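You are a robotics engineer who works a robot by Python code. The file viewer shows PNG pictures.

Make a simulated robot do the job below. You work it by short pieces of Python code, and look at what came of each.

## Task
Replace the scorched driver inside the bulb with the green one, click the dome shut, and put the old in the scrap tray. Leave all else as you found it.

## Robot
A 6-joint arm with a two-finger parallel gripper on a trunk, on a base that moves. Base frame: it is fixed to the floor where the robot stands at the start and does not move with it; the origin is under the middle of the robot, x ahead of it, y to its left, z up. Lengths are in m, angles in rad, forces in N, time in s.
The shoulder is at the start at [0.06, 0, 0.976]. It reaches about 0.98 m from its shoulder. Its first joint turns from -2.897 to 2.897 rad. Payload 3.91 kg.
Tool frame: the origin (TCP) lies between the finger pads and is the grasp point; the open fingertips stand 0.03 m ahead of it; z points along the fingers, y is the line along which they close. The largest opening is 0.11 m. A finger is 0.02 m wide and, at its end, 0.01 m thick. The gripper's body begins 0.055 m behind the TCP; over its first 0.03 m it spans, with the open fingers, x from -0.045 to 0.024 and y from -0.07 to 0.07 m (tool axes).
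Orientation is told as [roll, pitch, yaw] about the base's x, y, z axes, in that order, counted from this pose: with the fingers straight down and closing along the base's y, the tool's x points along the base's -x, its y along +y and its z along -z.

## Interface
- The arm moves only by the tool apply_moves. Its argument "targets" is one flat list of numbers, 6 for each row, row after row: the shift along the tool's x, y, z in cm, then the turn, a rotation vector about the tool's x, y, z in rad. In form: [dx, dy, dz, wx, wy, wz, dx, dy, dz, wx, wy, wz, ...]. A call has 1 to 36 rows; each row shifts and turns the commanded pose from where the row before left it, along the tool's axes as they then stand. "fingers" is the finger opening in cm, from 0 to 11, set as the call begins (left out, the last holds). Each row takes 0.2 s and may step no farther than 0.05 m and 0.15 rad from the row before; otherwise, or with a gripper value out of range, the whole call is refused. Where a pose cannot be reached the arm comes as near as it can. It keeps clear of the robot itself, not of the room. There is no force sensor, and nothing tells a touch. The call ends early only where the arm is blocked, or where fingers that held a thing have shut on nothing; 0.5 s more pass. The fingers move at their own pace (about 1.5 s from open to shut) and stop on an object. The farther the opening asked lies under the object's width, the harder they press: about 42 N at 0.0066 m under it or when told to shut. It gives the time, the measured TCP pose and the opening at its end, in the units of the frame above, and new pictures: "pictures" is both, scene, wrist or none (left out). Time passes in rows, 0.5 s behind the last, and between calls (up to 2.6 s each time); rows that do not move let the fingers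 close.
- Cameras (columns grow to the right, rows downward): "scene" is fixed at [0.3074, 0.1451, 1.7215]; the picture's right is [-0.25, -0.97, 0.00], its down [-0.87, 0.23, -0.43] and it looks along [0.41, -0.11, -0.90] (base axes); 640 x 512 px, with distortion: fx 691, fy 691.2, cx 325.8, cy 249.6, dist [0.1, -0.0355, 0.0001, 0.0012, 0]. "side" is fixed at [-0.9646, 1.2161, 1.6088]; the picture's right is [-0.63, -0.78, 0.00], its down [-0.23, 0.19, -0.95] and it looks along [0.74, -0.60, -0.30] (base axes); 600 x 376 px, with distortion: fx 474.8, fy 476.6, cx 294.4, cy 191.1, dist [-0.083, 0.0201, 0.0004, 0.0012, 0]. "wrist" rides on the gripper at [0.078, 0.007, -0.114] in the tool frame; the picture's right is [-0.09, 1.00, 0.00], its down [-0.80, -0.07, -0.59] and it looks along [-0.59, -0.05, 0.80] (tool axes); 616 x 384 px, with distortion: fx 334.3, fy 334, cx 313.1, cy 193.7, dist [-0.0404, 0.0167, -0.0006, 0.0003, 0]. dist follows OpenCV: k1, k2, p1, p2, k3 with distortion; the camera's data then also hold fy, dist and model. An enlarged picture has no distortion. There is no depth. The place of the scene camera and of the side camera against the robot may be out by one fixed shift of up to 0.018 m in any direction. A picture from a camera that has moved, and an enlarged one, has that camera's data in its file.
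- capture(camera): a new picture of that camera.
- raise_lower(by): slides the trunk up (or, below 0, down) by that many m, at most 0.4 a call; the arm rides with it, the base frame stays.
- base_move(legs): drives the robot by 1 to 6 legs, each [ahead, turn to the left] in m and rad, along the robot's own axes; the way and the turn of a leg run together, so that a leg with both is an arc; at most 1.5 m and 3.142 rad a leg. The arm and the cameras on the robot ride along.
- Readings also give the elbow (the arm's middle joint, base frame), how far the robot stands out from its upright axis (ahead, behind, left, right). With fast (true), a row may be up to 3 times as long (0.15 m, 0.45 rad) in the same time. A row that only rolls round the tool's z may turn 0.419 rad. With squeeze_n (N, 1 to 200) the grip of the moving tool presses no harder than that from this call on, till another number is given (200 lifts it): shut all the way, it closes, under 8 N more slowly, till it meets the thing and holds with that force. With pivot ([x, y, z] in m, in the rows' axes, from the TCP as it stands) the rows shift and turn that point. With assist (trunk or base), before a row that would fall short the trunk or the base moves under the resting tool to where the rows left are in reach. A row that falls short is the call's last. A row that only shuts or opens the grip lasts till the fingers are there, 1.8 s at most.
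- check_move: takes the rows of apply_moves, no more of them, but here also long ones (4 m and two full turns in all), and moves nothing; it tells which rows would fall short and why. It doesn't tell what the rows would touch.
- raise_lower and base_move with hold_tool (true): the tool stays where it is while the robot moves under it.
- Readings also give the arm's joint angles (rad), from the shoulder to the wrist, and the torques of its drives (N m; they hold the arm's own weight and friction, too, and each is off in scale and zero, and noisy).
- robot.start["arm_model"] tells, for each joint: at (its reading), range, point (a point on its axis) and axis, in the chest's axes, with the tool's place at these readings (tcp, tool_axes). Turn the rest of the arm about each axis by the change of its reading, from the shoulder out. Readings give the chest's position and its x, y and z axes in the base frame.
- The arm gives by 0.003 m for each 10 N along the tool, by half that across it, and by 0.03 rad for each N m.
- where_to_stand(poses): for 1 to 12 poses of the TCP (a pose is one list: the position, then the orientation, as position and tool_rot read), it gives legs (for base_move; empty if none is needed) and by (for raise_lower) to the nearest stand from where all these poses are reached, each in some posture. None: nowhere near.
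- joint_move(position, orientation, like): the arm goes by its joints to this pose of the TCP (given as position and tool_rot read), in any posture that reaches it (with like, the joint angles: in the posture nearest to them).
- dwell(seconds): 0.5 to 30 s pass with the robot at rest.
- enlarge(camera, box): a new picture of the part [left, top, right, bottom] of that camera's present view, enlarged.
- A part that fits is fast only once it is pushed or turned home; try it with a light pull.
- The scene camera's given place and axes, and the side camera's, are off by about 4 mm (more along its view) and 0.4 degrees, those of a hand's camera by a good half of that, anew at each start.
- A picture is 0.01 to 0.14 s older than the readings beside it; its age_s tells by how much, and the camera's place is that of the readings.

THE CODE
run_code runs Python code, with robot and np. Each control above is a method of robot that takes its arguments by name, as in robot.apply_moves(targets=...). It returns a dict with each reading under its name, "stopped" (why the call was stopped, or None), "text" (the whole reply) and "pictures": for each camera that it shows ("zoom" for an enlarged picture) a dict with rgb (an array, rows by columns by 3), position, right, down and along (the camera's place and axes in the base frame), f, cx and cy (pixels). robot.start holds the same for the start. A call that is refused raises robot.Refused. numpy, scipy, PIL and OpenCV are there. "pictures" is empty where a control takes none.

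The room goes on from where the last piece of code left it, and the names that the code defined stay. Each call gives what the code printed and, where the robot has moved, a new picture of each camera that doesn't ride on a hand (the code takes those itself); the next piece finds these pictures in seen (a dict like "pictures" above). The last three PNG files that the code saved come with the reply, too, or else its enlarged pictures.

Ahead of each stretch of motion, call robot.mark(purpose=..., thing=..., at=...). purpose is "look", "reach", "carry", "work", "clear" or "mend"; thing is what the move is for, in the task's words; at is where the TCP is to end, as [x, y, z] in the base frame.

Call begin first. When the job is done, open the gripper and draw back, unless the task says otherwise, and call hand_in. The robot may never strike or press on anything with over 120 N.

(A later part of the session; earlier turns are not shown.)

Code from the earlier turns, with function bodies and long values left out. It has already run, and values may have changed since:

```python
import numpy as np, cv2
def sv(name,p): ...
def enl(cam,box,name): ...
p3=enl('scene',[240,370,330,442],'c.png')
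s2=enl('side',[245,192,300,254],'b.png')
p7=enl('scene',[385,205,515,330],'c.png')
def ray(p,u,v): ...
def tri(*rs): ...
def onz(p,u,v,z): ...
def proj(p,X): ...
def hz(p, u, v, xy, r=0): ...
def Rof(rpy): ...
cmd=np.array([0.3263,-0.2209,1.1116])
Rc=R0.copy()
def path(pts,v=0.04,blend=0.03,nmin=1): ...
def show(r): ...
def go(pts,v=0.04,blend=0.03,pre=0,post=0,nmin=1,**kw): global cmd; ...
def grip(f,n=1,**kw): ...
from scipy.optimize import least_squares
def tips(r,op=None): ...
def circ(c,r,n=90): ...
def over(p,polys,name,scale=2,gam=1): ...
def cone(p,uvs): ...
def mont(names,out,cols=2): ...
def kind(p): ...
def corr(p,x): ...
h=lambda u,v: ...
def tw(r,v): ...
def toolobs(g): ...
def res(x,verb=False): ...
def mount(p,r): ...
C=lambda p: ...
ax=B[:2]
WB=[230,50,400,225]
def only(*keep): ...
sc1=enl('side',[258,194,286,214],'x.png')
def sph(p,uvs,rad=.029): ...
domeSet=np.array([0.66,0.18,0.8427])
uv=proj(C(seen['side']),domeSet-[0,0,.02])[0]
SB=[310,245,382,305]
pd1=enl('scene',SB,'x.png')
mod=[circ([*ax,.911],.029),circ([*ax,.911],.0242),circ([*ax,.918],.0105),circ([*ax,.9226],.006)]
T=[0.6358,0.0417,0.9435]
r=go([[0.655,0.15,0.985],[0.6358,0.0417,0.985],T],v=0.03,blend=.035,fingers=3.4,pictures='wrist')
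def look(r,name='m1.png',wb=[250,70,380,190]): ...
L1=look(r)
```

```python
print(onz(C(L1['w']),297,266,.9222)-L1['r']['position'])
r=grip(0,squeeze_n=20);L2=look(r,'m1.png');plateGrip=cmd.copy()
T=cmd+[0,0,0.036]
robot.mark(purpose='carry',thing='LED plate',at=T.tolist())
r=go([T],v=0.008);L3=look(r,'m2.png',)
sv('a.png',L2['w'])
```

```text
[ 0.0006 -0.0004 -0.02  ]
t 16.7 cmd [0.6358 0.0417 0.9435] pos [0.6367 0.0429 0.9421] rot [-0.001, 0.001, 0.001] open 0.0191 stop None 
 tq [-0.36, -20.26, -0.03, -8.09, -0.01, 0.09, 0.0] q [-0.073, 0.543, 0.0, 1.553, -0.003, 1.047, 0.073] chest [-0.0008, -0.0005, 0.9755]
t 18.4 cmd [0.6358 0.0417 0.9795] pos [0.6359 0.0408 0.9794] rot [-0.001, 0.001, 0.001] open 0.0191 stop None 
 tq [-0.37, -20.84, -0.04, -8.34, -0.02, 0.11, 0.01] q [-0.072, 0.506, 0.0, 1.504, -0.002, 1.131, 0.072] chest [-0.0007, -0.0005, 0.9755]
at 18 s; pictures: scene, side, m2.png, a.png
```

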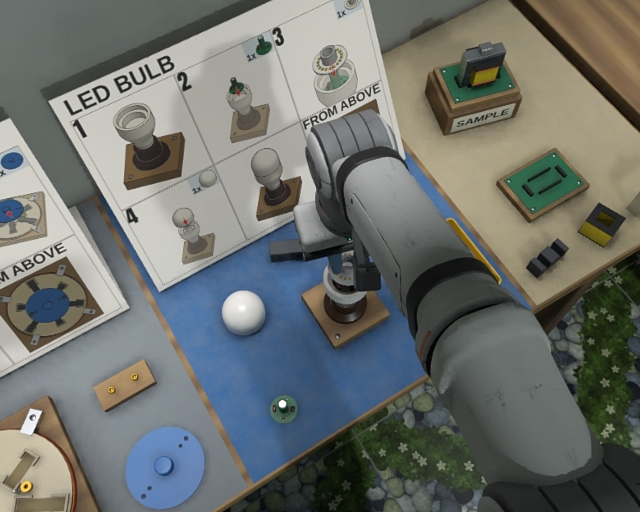

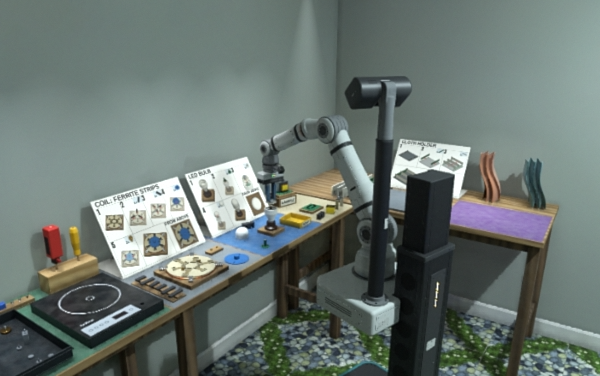

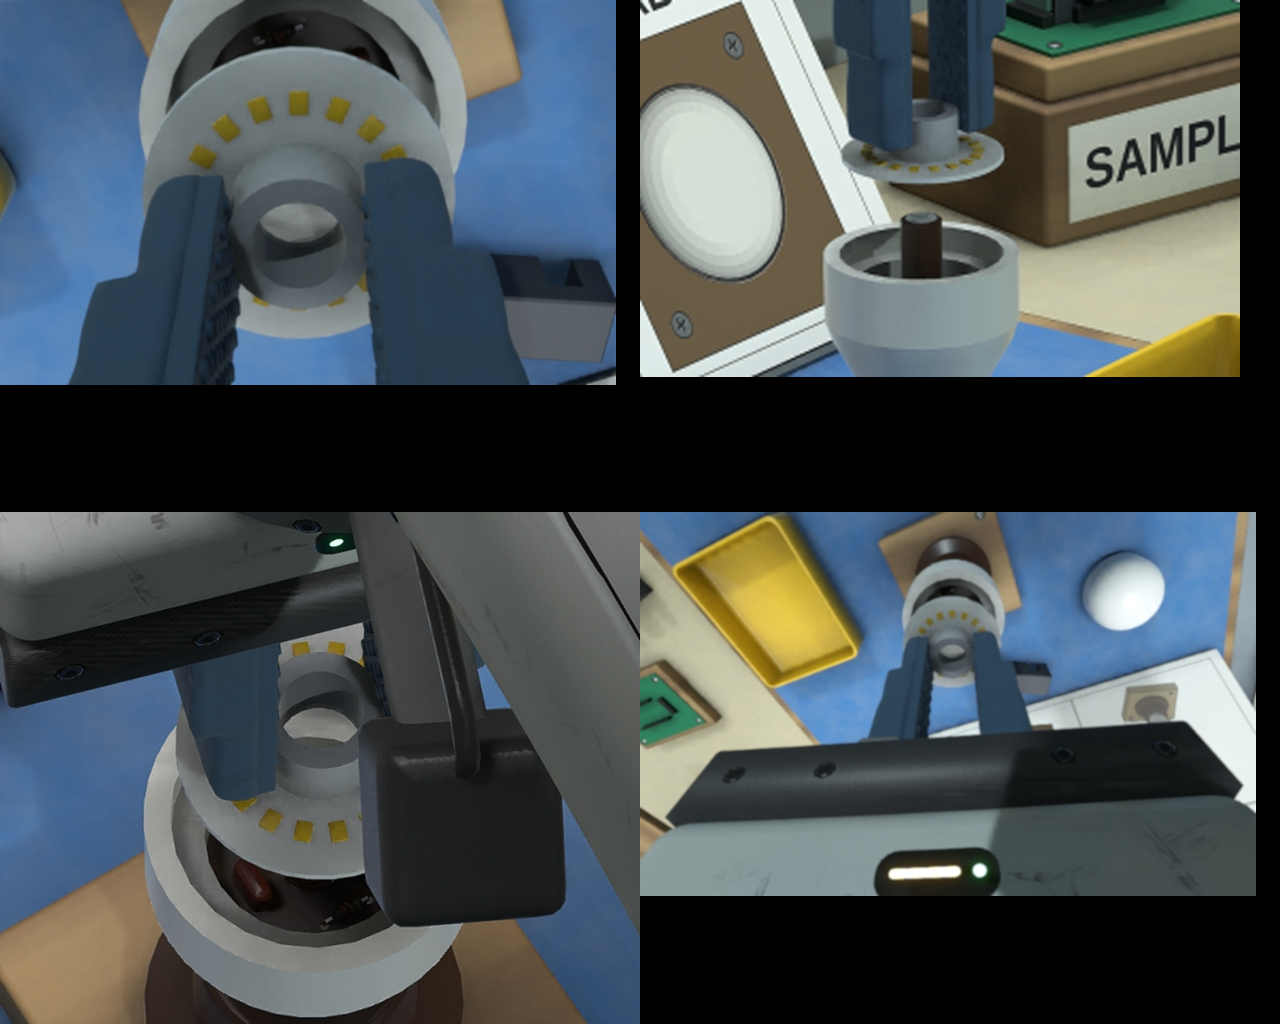

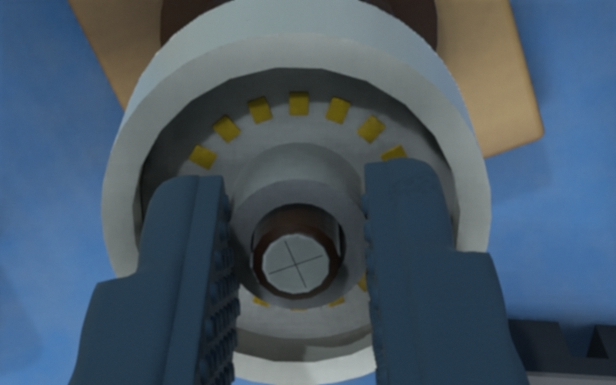

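```python
zb=hz(C(L3['side']),283,183.5,ax,.0238);print('plate bottom',zb)
plateSet=np.array([0.588,0.178,cmd[2]-(zb-0.8005)-0.0002]);print(plateSet)
assert 0.838<plateSet[2]<0.845
robot.mark(purpose='carry',thing='LED plate',at=plateSet.tolist())
r=go([[0.588,0.178,0.9795],plateSet],v=0.03,blend=0.06)
def look2(r,name='m1.png',wb=[250,70,380,190]):
    a=mount(enl('wrist',wb,'a.png'),r);uv=proj(C(seen['side']),cmd-[0,0,.028])[0]
    b=enl('side',[int(uv[0]-14),int(uv[1]-10),int(uv[0]+14),int(uv[1]+10)],'b.png');c=enl('scene',SB,'c.png')
    d=mount(robot.capture(camera='wrist')['pictures']['wrist'],r);sv('d.png',d)
    mont(['a.png','b.png','c.png','d.png'],name);only(name);return dict(w=a,side=b,scene=c,full=d,r=r,cmd=cmd.copy())
L4=look2(r)
```

```text
plate bottom 0.9404563615437667
[0.588  0.178  0.8393]
t 21.3 cmd [0.588  0.178  0.8393] pos [0.5885 0.1783 0.8405] rot [-0.001, 0.004, 0.001] open 0.019 stop None 
 tq [-0.1, -21.27, 0.14, -7.01, 0.06, 0.14, 0.0] q [-0.323, 0.634, 0.0, 1.71, 0.002, 0.799, 0.319] chest [-0.0006, -0.0004, 0.9755]
at 21 s; pictures: scene, side, m1.png
```

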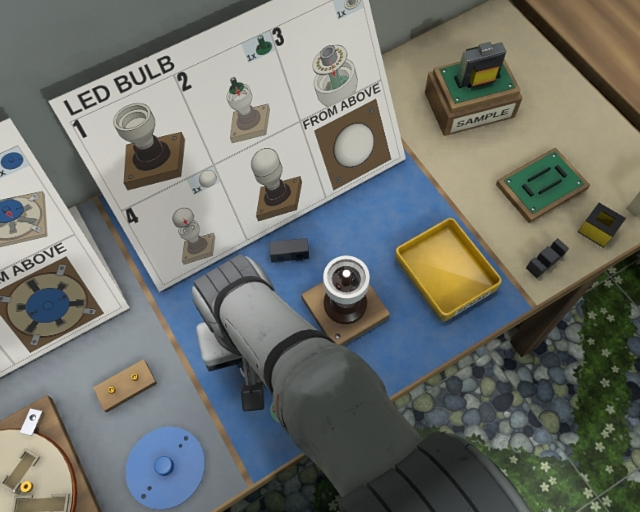

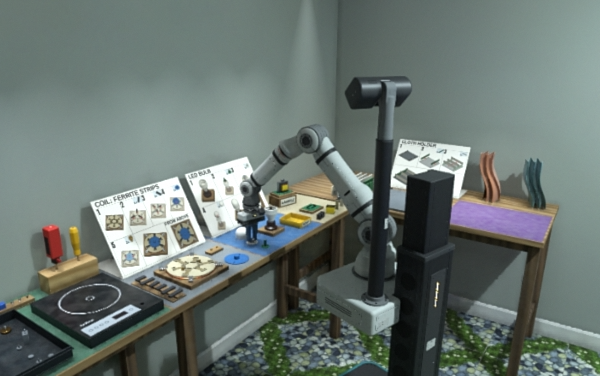

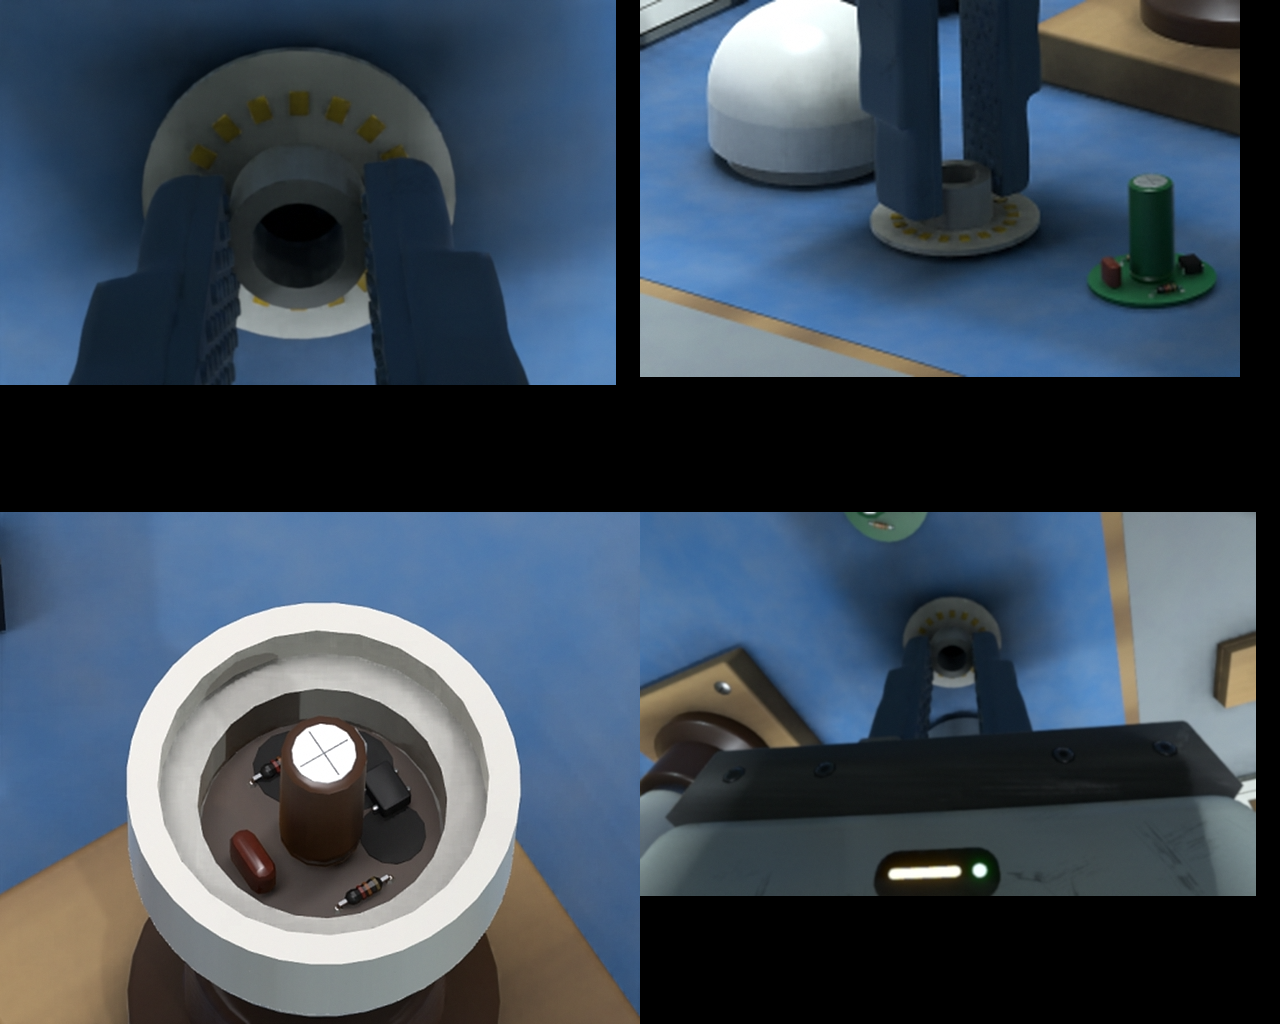

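```python
a=onz(C(L4['scene']),390,877-512,.895)-onz(C(L4['scene']),337,908-512,.895);b=onz(C(p3),335,343.5,.804)-onz(C(p3),283,343.5,.804)
dyaw=np.arctan2(a[1],a[0])-np.arctan2(b[1],b[0]);print('dyaw',dyaw)
robot.mark(purpose='clear',thing='LED plate',at=[0.588,0.178,0.875])
r=grip(3.0)
T=[0.6358,0.0415,0.944]
robot.mark(purpose='reach',thing='scorched driver',at=T)
r=go([[0.588,0.178,0.98],[0.6358,0.0415,0.98],T],v=0.035,blend=.06)
L5=look(r)
```

```text
dyaw 0.5574378636159489
t 21.8 cmd [0.588  0.178  0.8393] pos [0.5886 0.1783 0.8403] rot [-0.001, 0.004, 0.001] open 0.03 stop None 
 tq [-0.3, -21.87, 0.01, -6.61, 0.01, 0.05, 0.0] q [-0.323, 0.635, 0.0, 1.709, 0.002, 0.799, 0.319] chest [-0.0007, -0.0005, 0.9755]
t 24.4 cmd [0.6358 0.0415 0.944 ] pos [0.6359 0.0401 0.9439] rot [-0.001, 0.004, 0.001] open 0.03 stop None 
 tq [-0.72, -21.05, 0.05, -7.8, -0.08, 0.02, 0.04] q [-0.07, 0.538, 0.0, 1.552, 0.002, 1.056, 0.068] chest [-0.0007, -0.0004, 0.9755]
at 24 s; pictures: scene, side, m1.png
```

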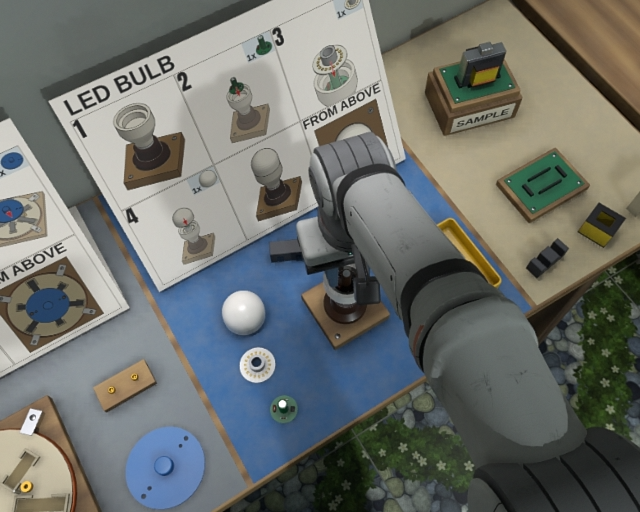

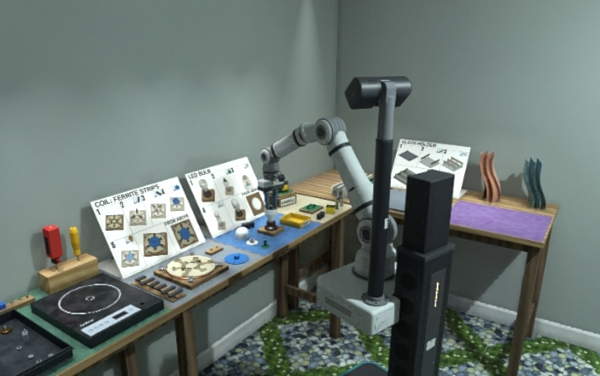

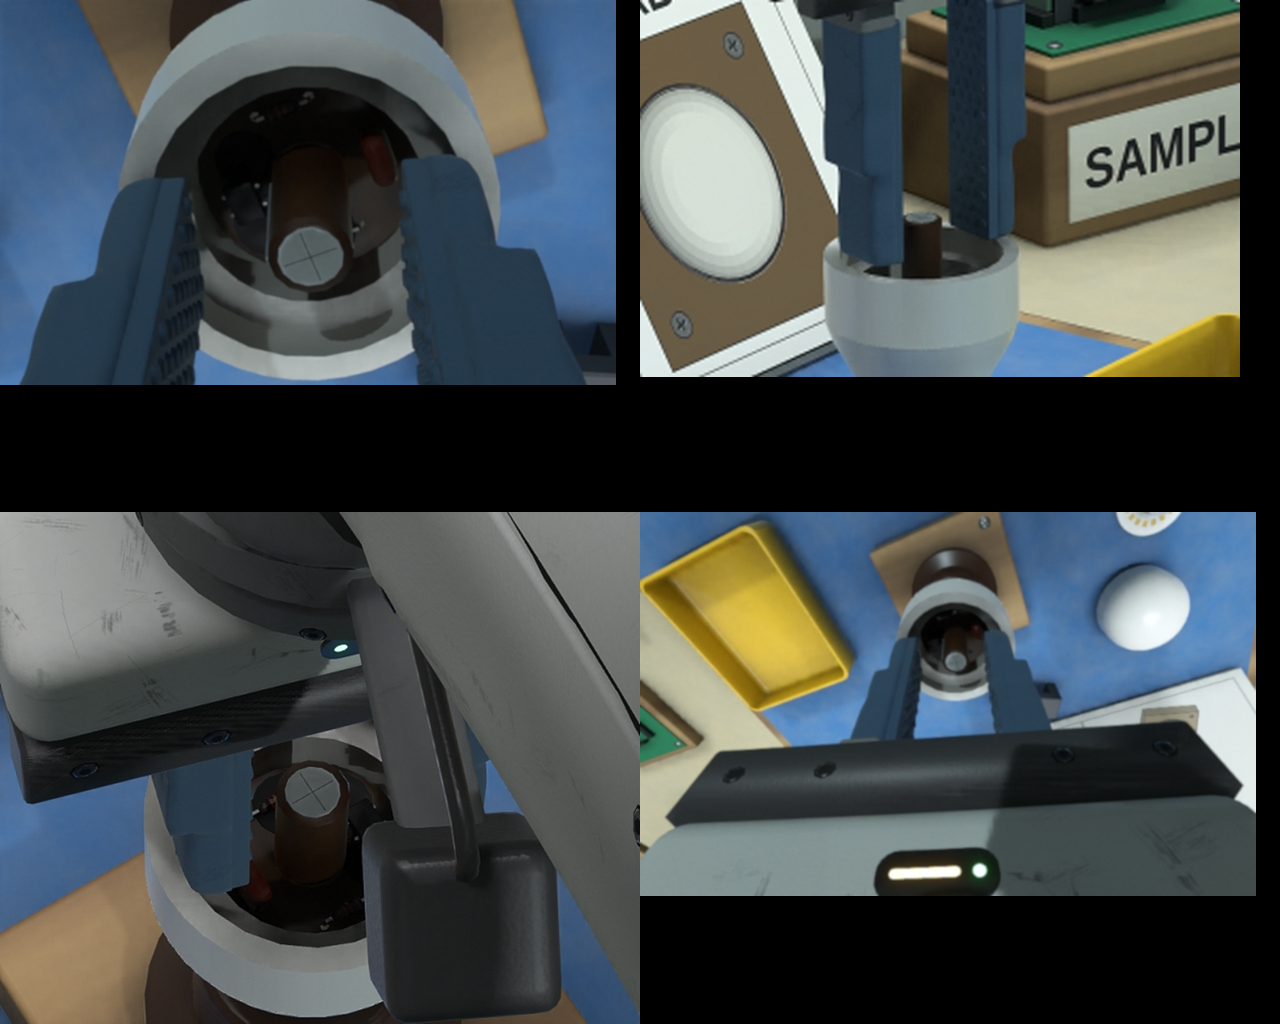

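```python
print(onz(C(L5['w']),309,258,.9222),onz(C(L1['w']),297,266,.9222),onz(C(L2['w']),296,263.5,.9222))
r=go([cmd+[0.0003,0.0012,-0.0015]],fingers=1.9)
r=grip(0,squeeze_n=20);L6=look(r,'m1.png');drvGrip=cmd.copy()
T=cmd+[0,0,0.036]
robot.mark(purpose='carry',thing='scorched driver',at=T.tolist())
r=go([T],v=0.008);L7=look(r,'m2.png',)
sv('a.png',L6['w'])
```

```text
[0.6362 0.0415 0.9222] [0.6363 0.0416 0.9222] [0.6368 0.0424 0.9222]
t 25.1 cmd [0.6361 0.0427 0.9425] pos [0.637  0.0432 0.9424] rot [-0.001, 0.004, 0.001] open 0.0192 stop None 
 tq [0.25, -20.73, 0.04, -7.52, -0.02, -0.01, -0.07] q [-0.073, 0.541, 0.0, 1.55, 0.0, 1.054, 0.072] chest [-0.0007, -0.0004, 0.9755]
t 26.1 cmd [0.6361 0.0427 0.9425] pos [0.6369 0.043  0.9422] rot [-0.001, 0.004, 0.001] open 0.0111 stop None 
 tq [-0.15, -20.59, 0.04, -8.1, 0.14, 0.14, -0.04] q [-0.073, 0.541, 0.0, 1.55, 0.0, 1.054, 0.072] chest [-0.0007, -0.0005, 0.9755]
t 27.8 cmd [0.6361 0.0427 0.9785] pos [0.6368 0.0424 0.9787] rot [-0.001, 0.004, 0.001] open 0.0111 stop None 
 tq [-0.08, -20.51, -0.02, -8.08, 0.02, -0.02, -0.06] q [-0.073, 0.51, 0.0, 1.501, 0.0, 1.134, 0.072] chest [-0.0009, -0.0005, 0.9755]
at 28 s; pictures: scene, side, m2.png, a.png
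```

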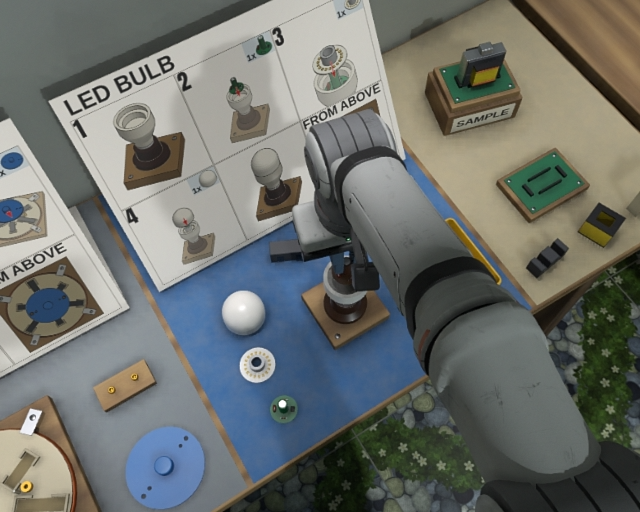

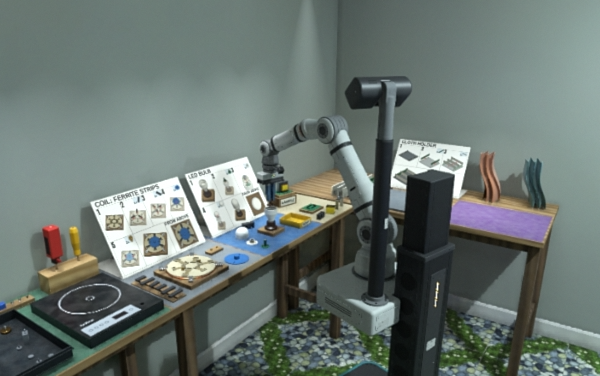

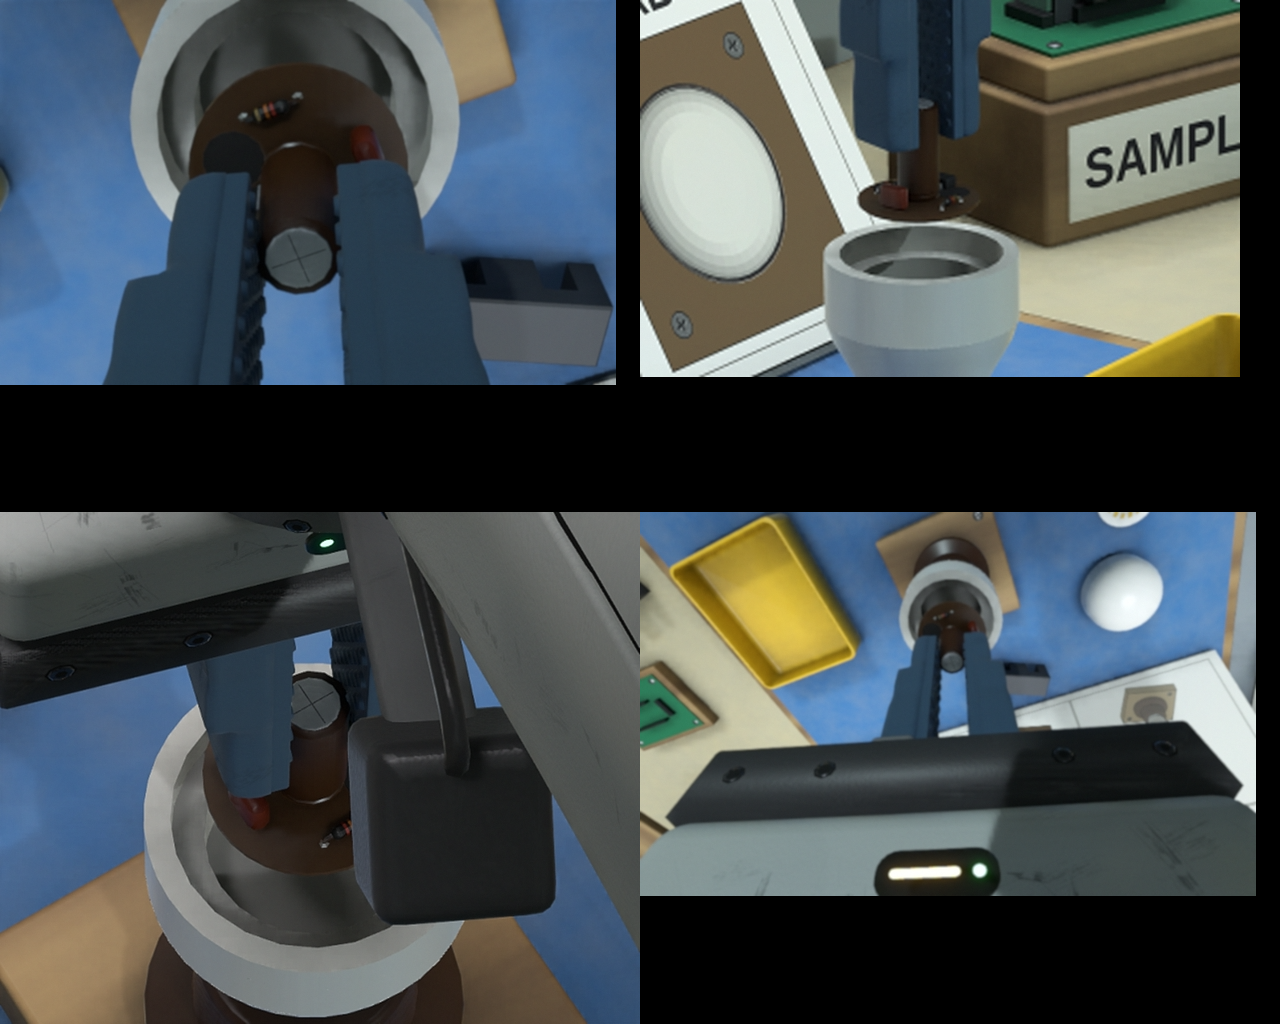

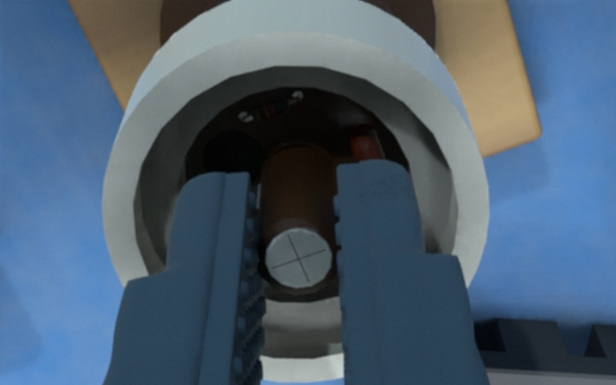

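```python
tc=np.mean([onz(C(p7),*q,.8275) for q in [(292,447),(105,183),(526,310),(324,57)]],0);print(tc)
print('floor',tri(ray(C(p7),313,92),ray(C(s2),411,153)))
zb=hz(C(L7['side']),280,221,ax,.018);print('drv bottom',zb,cmd[2]-zb)
T=[tc[0],tc[1]-0.005,0.803+cmd[2]-zb]
robot.mark(purpose='carry',thing='scorched driver',at=T)
r=go([[T[0],T[1],cmd[2]],T],v=0.03,blend=0.06)
L8=look2(r)
```

```text
[ 0.649  -0.1098  0.8275]
floor (array([ 0.7152, -0.1365,  0.8051]), [0.0009, 0.0009])
drv bottom 0.9269191622616294 0.05158083773837063
t 30.2 cmd [ 0.649  -0.1148  0.8546] pos [ 0.6503 -0.1144  0.8549] rot [-0.001, 0.004, 0.001] open 0.0111 stop None 
 tq [-0.63, -21.52, 0.09, -7.19, 0.06, 0.0, 0.05] q [0.192, 0.7, 0.0, 1.532, -0.002, 0.913, -0.194] chest [-0.0009, -0.0005, 0.9756]
at 30 s; pictures: scene, side, m1.png
```

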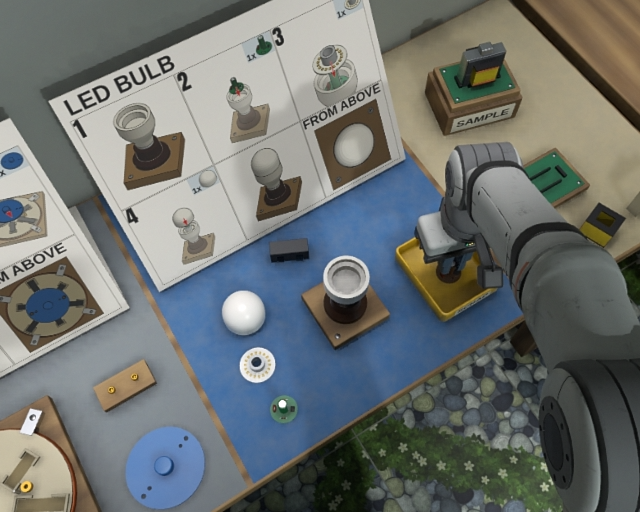

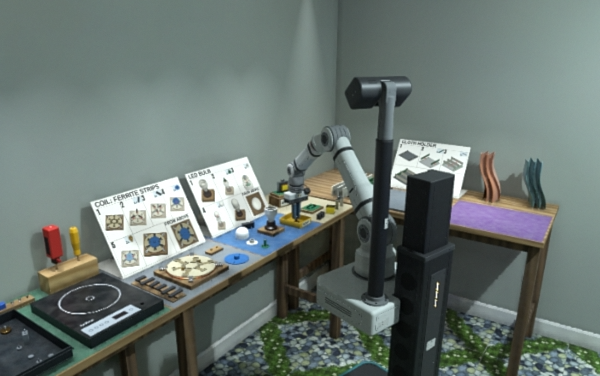

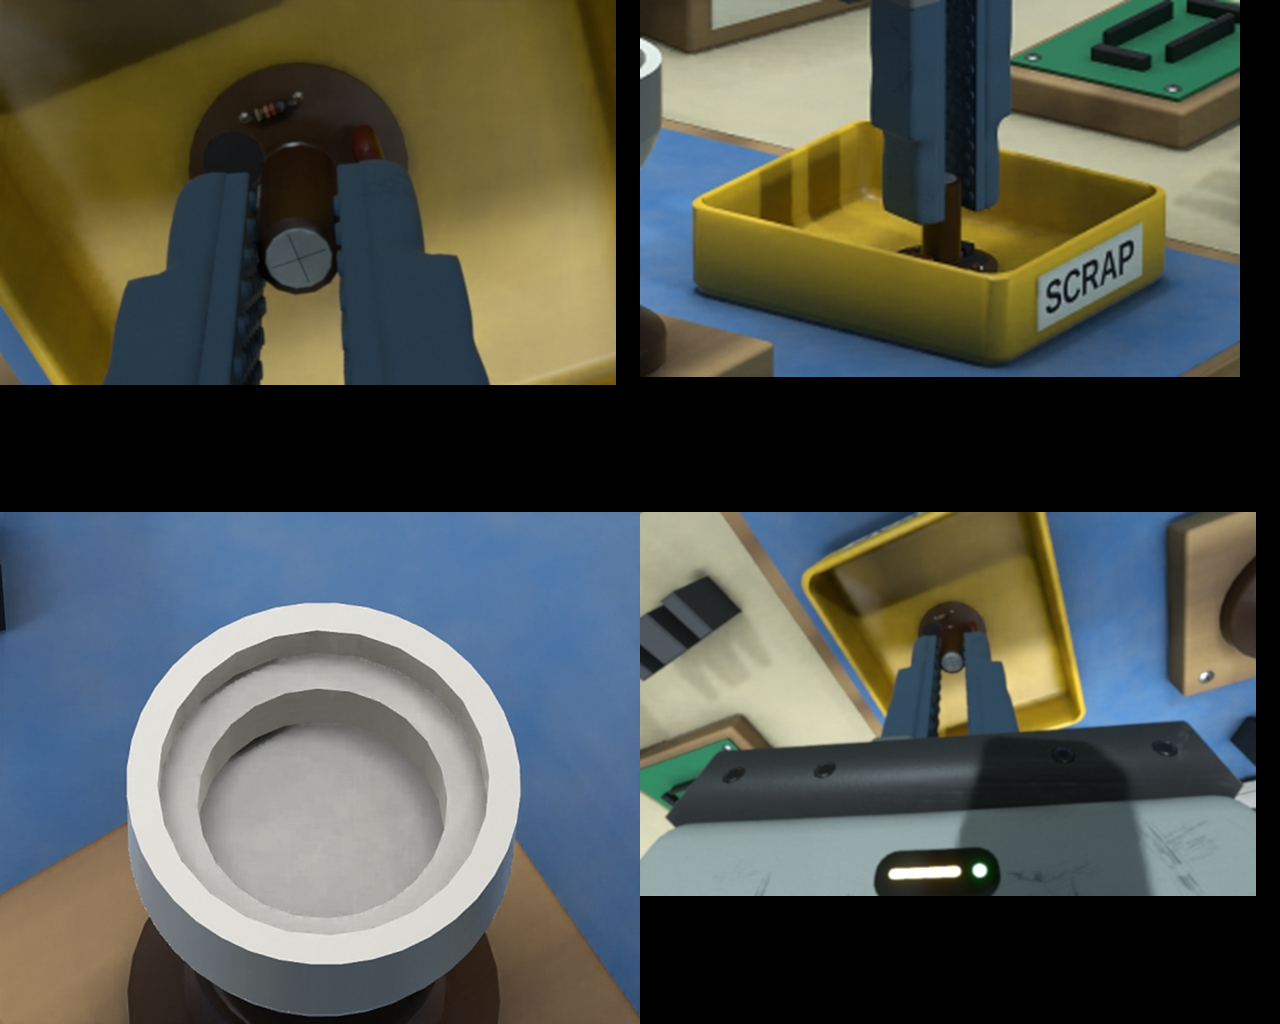

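```python
yawc=0.0
def go(pts,v=0.04,blend=0.03,pre=0,post=0,nmin=1,yaw=None,span=(0.2,0.8),**kw):
    global cmd,Rc,yawc
    W=path(pts,v,blend,nmin);D=np.diff(np.vstack([cmd,W]),axis=0)
    s=np.cumsum(np.linalg.norm(D,axis=1));s=np.clip((s/s[-1]-span[0])/(span[1]-span[0]),0,1)
    ys=yawc+(0 if yaw is None else yaw-yawc)*s;rows=[[0]*6]*pre;y=yawc
    for d,y2 in zip(D,ys):
        rows.append([*(d@Rof([0,0,y])*100),0,0,-(y2-y)]);y=y2
    rows+=[[0]*6]*post
    r=robot.apply_moves(targets=[float(x) for row in rows for x in row],**kw)
    cmd=W[-1].copy();yawc=y;Rc=Rof([0,0,y]);show(r);return r
P1=onz(C(pd1),*h(650,477),.9222);off=np.array([.6363,.0418,.9222])-P1;print(off)
pg=enl('scene',[240,370,330,442],'x.png');print(np.abs(pg['rgb'][200:280,265:340].astype(float)-p3['rgb'][200:280,265:340]).mean())
G=onz(C(p3),301.5,241.5,.831)+off;print(G)
robot.mark(purpose='clear',thing='scorched driver',at=[cmd[0],cmd[1],0.89])
r=grip(3.0)
T=[G[0],G[1],0.8515]
robot.mark(purpose='reach',thing='green driver',at=T)
r=go([[cmd[0],cmd[1],0.91],[0.535,-0.03,0.915],[G[0],G[1],0.905],T],v=0.04,blend=.05,yaw=-dyaw)
L9=look2(r)
```

```text
[ 0.0013 -0.      0.    ]
5.536722222222222
[0.5214 0.1574 0.831 ]
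t 31.0 cmd [ 0.649  -0.1148  0.8546] pos [ 0.6503 -0.1138  0.8536] rot [-0.001, 0.006, 0.001] open 0.0302 stop None 
 tq [-0.25, -22.36, 0.11, -7.43, 0.01, -0.06, 0.0] q [0.192, 0.702, 0.0, 1.532, -0.002, 0.913, -0.194] chest [-0.0007, -0.0005, 0.9755]
t 34.0 cmd [0.5214 0.1574 0.8515] pos [0.5229 0.1579 0.8514] rot [0.0, -0.003, -0.552] open 0.0302 stop None 
 tq [-0.21, -18.09, -0.03, -6.04, 0.1, -0.04, -0.04] q [-0.33, 0.48, 0.0, 1.953, -0.005, 0.709, 0.887] chest [-0.0007, -0.0004, 0.9755]
at 34 s; pictures: scene, side, m1.png
```

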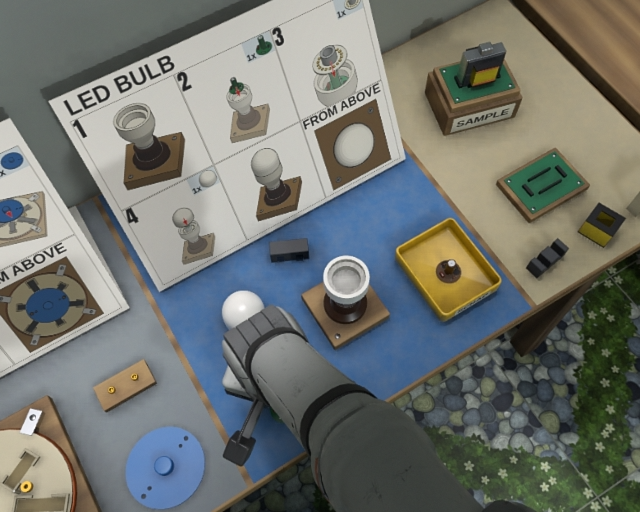

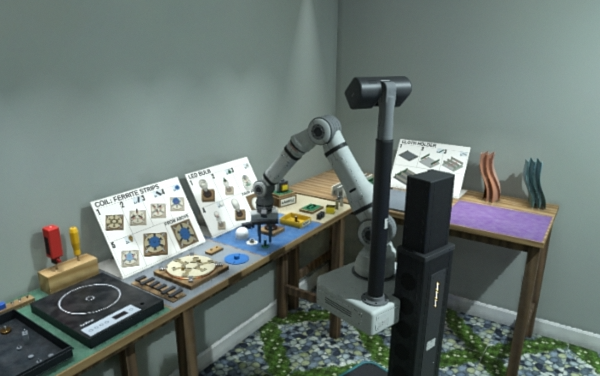

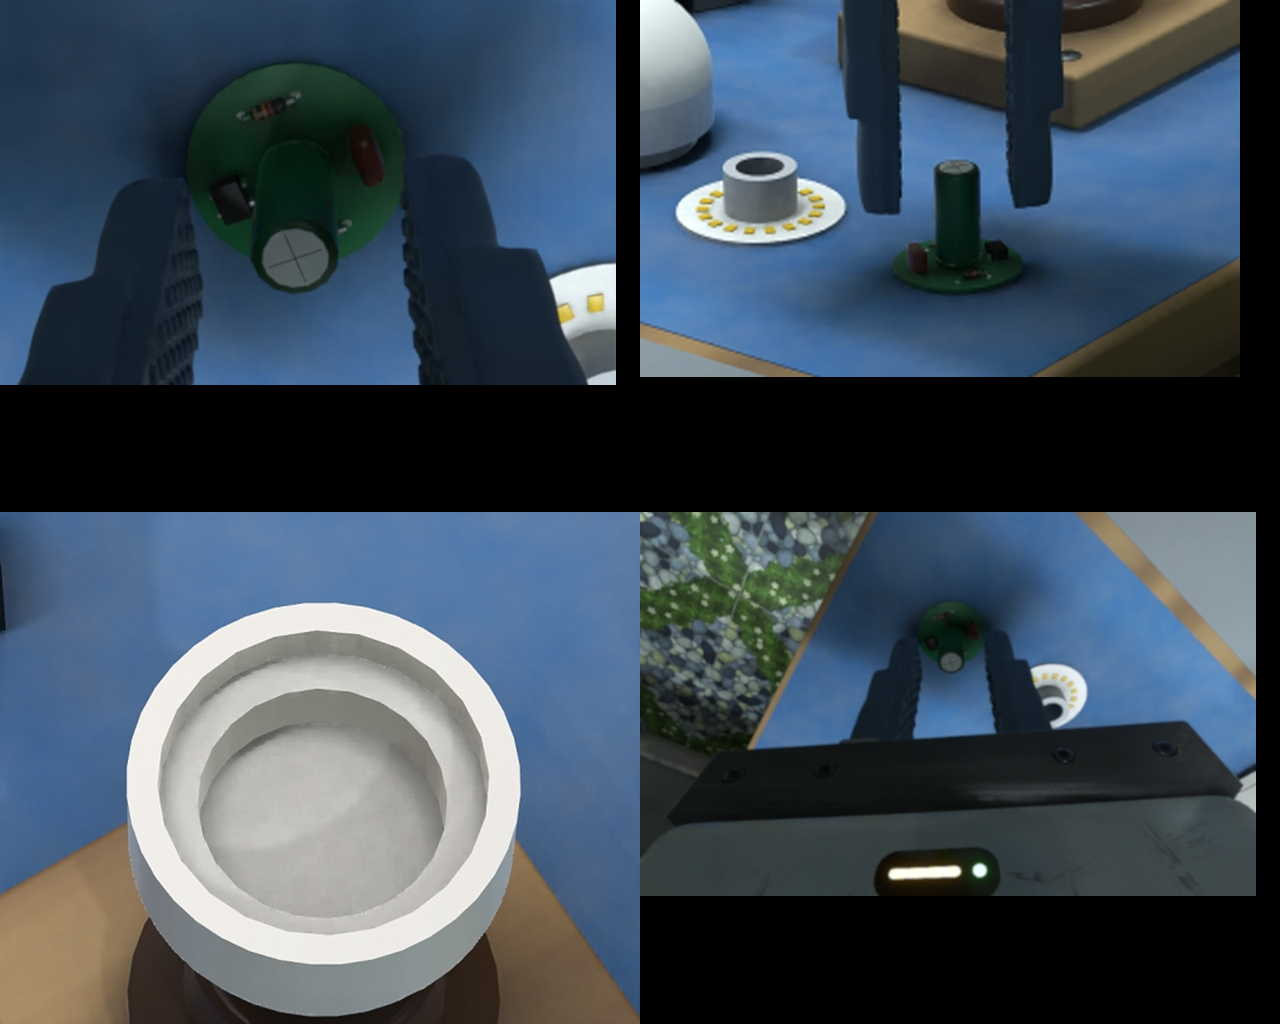

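```python
r=grip(0,squeeze_n=20)
T=[0.6358,0.0422,0.9578]
robot.mark(purpose='carry',thing='green driver',at=T)
r=go([[cmd[0],cmd[1],0.985],[T[0],T[1],0.99],T],v=0.03,blend=.05,yaw=0,span=(0.1,0.75))
L10=look(r)
```

```text
t 35.7 cmd [0.5214 0.1574 0.8515] pos [0.5226 0.1583 0.851 ] rot [-0.002, -0.003, -0.552] open 0.0113 stop None 
 tq [-0.61, -18.15, 0.02, -5.97, -0.04, -0.01, 0.04] q [-0.332, 0.482, 0.0, 1.953, -0.005, 0.709, 0.888] chest [-0.0008, -0.0005, 0.9756]
t 38.8 cmd [0.6358 0.0422 0.9578] pos [0.6357 0.0433 0.9586] rot [0.002, -0.003, -0.004] open 0.0113 stop None 
 tq [-0.29, -21.17, 0.0, -7.72, -0.01, 0.01, 0.04] q [-0.073, 0.524, 0.0, 1.536, 0.0, 1.08, 0.077] chest [-0.0008, -0.0005, 0.9755]
at 39 s; pictures: scene, side, m1.png
```

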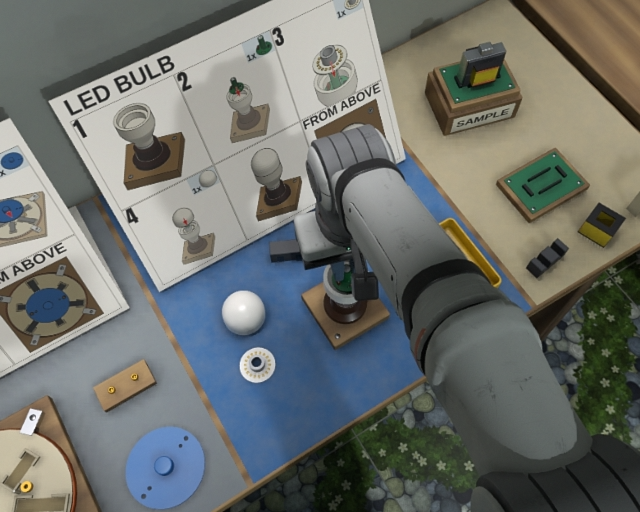

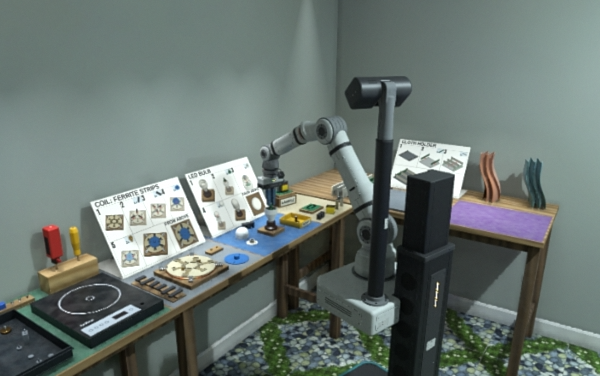

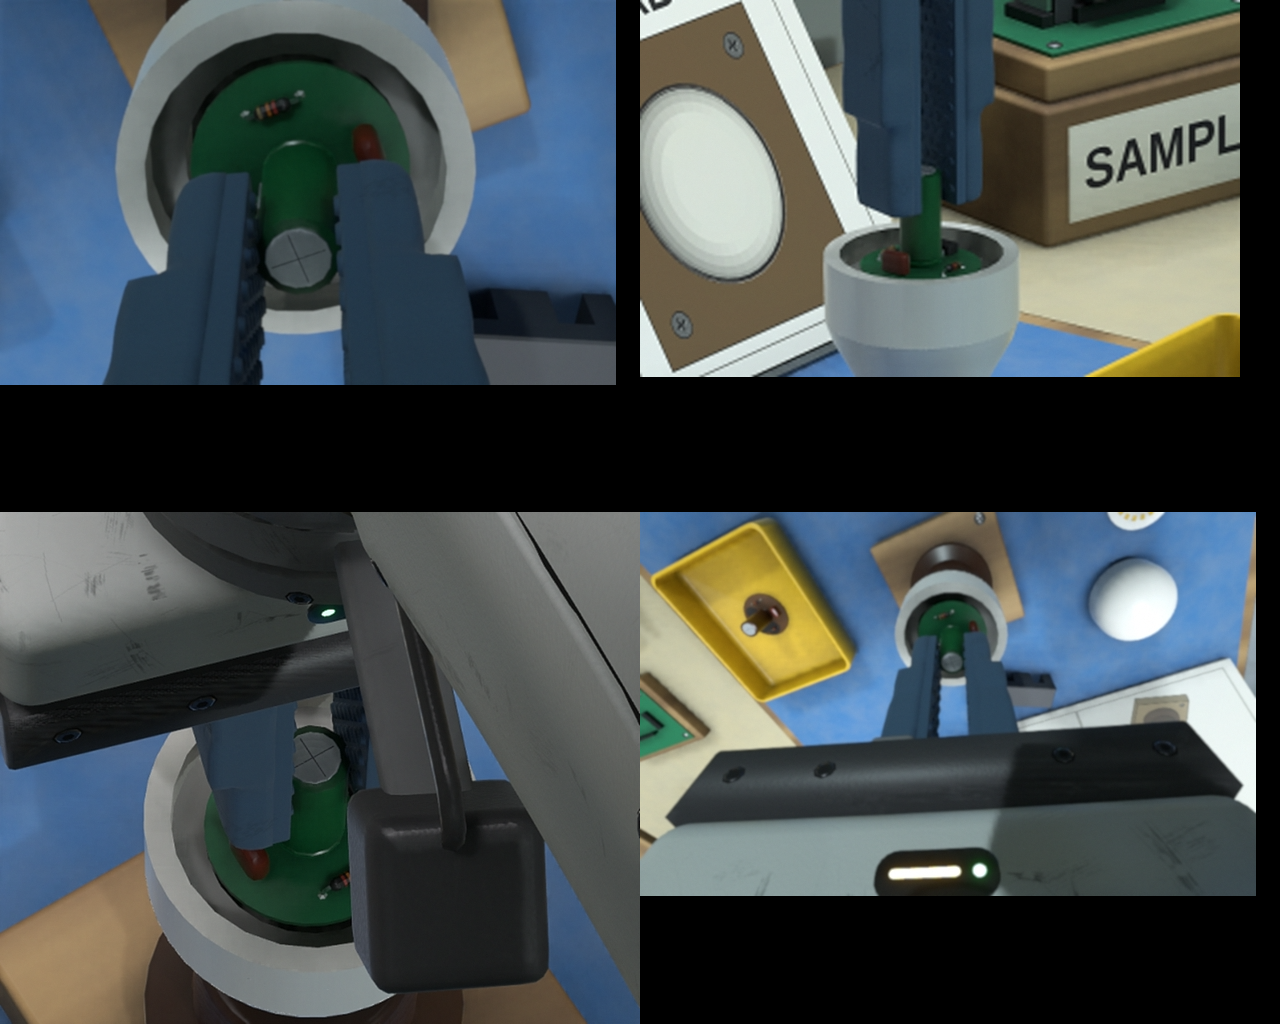

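```python
from scipy.ndimage import map_coordinates,gaussian_filter
def fitc(p,c,rad,arcs,w=0.0012,free=False,chan=None):
    q=C(p);im=np.asarray(p['rgb']).astype(float)
    ch=[gaussian_filter(im[...,k],1) for k in range(3)] if chan is None else [gaussian_filter(im@np.array(chan),1)]
    c=np.array(c,float);ang=np.radians(np.concatenate([np.arange(a,b,2.) for a,b in arcs]))
    for it in range(3):
        pts=[];s=np.linspace(-w,w,49)
        for a in ang:
            X=c+np.outer(rad+s,[np.cos(a),np.sin(a),0]);uv=proj(q,X)
            g=sum(np.gradient(map_coordinates(k,[uv[:,1],uv[:,0]],order=1,mode='nearest'))**2 for k in ch);pts.append(X[g.argmax()])
        pts=np.array(pts)
        f=lambda x:np.linalg.norm(pts[:,:2]-x[:2],axis=1)-(x[2] if free else rad)
        so=least_squares(f,[c[0],c[1],rad],loss='cauchy',f_scale=.00015,x_scale=.001,gtol=1e-15);c[:2]=so.x[:2];rad=so.x[2] if free else rad;w=max(w*.7,.0006)
    return c,round(rad,5),round(float(np.median(np.abs(so.fun))),5)
np.set_printoptions(precision=5)
rimW=fitc(L10['w'],[.636,.042,.911],.029,[(80,290)],free=True);print('rim w',rimW)
brdW=fitc(L10['w'],[.636,.043,.9088],.018,[(110,260)],free=True,chan=[-.5,1,-.5]);print('board w',brdW)
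rimS=fitc(L9['scene'],[.635,.042,.911],.029,[(-110,80)],free=True);print('rim s',rimS)
print('rim in s',fitc(L9['scene'],[.635,.042,.911],.0242,[(-90,60)],free=True),fitc(L10['scene'],[.635,.042,.911],.0242,[(80,180)]))
print('ledge s',fitc(L4['scene'],[.635,.042,.9035],.0185,[(0,360)],free=True))
brdS=fitc(L10['scene'],[.635,.043,.9088],.018,[(70,180)],chan=[-.5,1,-.5]);print('board s',brdS)
print('cap',tri(ray(C(L10['scene']),317,756-512),ray(C(L10['side']),282,169)),tri(ray(C(pd1),*h(650,477)),ray(C(sc1),*h(563,434))))
over(C(L10['w']),[circ(rimW[0],rimW[1]),circ(brdW[0],brdW[1])],'a.png',gam=.7);over(C(L10['scene']),[circ(rimS[0],rimS[1]),circ(brdS[0],brdS[1])],'b.png',gam=.7);only('a.png','b.png')
```

```text
rim w (array([0.6365 , 0.04264, 0.911  ]), np.float64(0.02931), 3e-05)
board w (array([0.63484, 0.04342, 0.9088 ]), np.float64(0.0178), 3e-05)
rim s (array([0.63498, 0.04186, 0.911  ]), np.float64(0.02898), 3e-05)
rim in s (array([0.63495, 0.04187, 0.911  ]), np.float64(0.02432), 5e-05) (array([0.635  , 0.04193, 0.911  ]), 0.0242, 5e-05)
ledge s (array([0.63477, 0.04192, 0.9035 ]), np.float64(0.01841), 3e-05)
board s (array([0.63373, 0.04268, 0.9088 ]), 0.018, 7e-05)
cap (array([0.63459, 0.04172, 0.93721]), [0.0002, 0.0002]) (array([0.63504, 0.04191, 0.92225]), [0.0001, 0.0001])
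at 39 s; pictures: a.png, b.png
```

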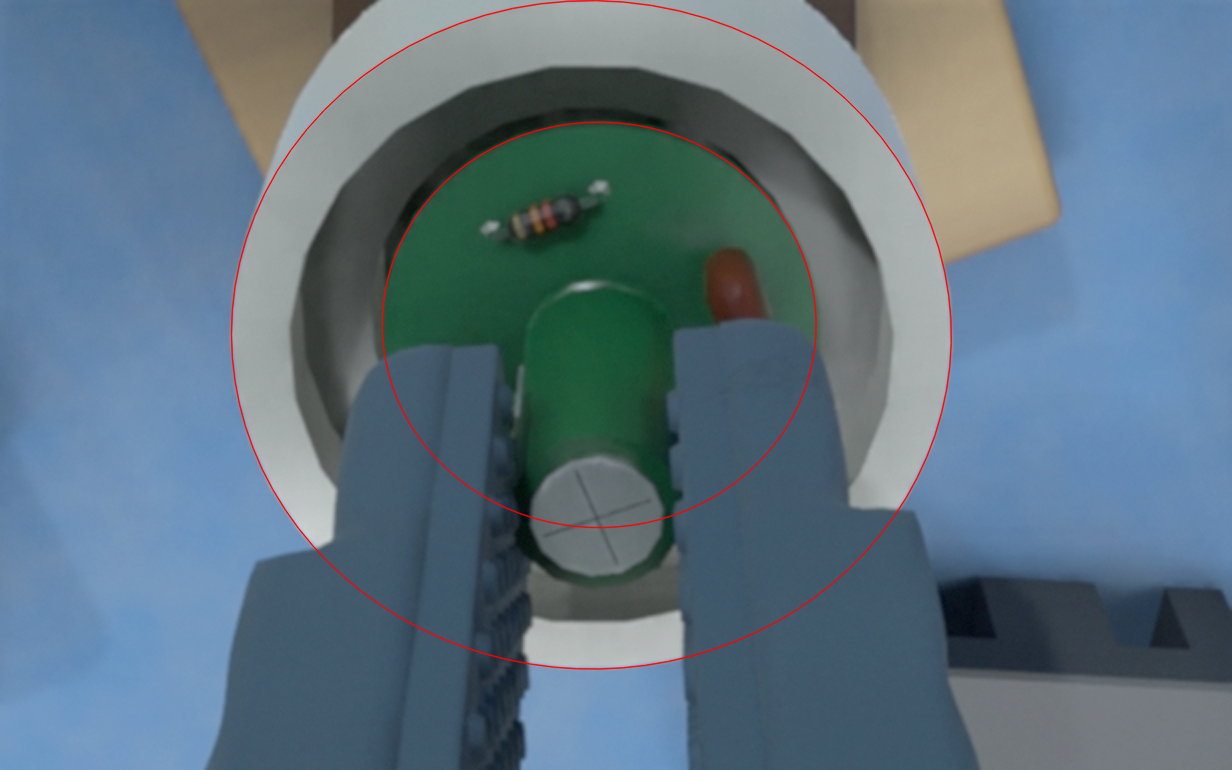

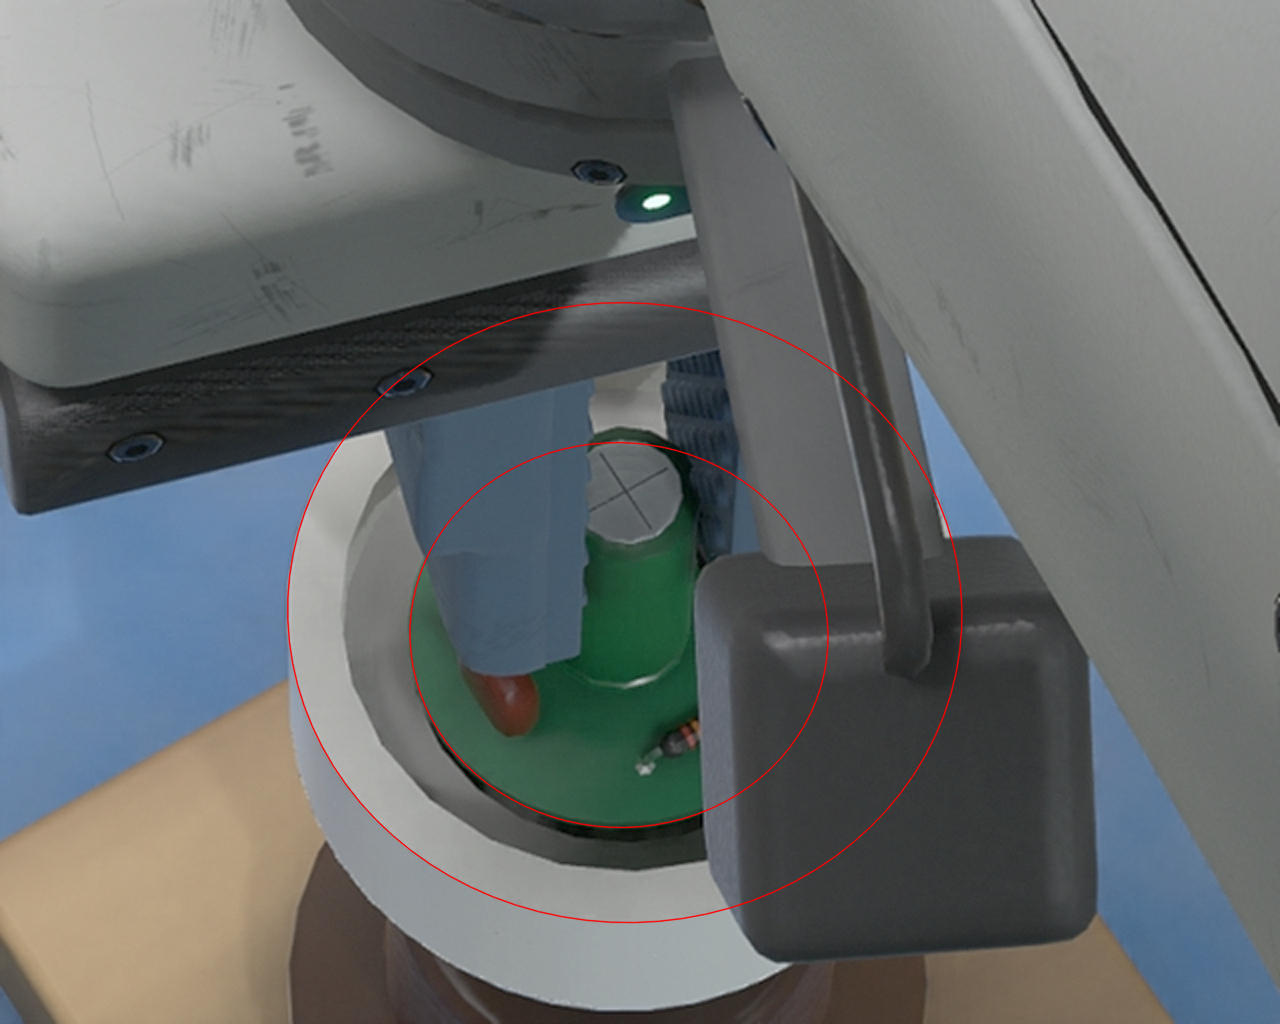

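```python
def drvoff(L,dz=0.0516):
    P=np.array(L['r']['position'])
    a=fitc(L['w'],[.6364,.042,.911],.029,[(80,280)] if P[2]<.97 else [(60,125),(235,300)],free=True)
    b=fitc(L['w'],P-[0,0,dz],.018,[(110,260)],free=True,chan=[-.5,1,-.5])
    print('rim',a,'board',b,'diff mm',(b[0]-a[0])*1000)
drvoff(L10)
T=cmd+[0.0007,-0.0007,-0.0055]
robot.mark(purpose='work',thing='green driver',at=[T[0],T[1],0.941])
r=go([cmd+[0.0007,-0.0007,-0.001],T],v=0.002,blend=.0005)
L11=look(r);drvoff(L11)
```

```text
rim (array([0.63651, 0.04264, 0.911  ]), np.float64(0.02931), 3e-05) board (array([0.63564, 0.04334, 0.907  ]), np.float64(0.01799), 5e-05) diff mm [-0.86791  0.7029  -4.     ]
t 40.1 cmd [0.6365 0.0415 0.9523] pos [0.6381 0.0414 0.9509] rot [0.0, 0.002, -0.003] open 0.0113 stop None 
 tq [-0.28, -20.62, 0.05, -8.97, 0.16, -0.51, -0.06] q [-0.072, 0.534, 0.0, 1.536, 0.0, 1.073, 0.075] chest [-0.001, -0.0005, 0.9755]
rim (array([0.6367, 0.0414, 0.911 ]), np.float64(0.02902), 5e-05) board (array([0.63839, 0.04145, 0.8993 ]), np.float64(0.01827), 4e-05) diff mm [  1.69728   0.04159 -11.7    ]
at 40 s; pictures: scene, side, m1.png
```

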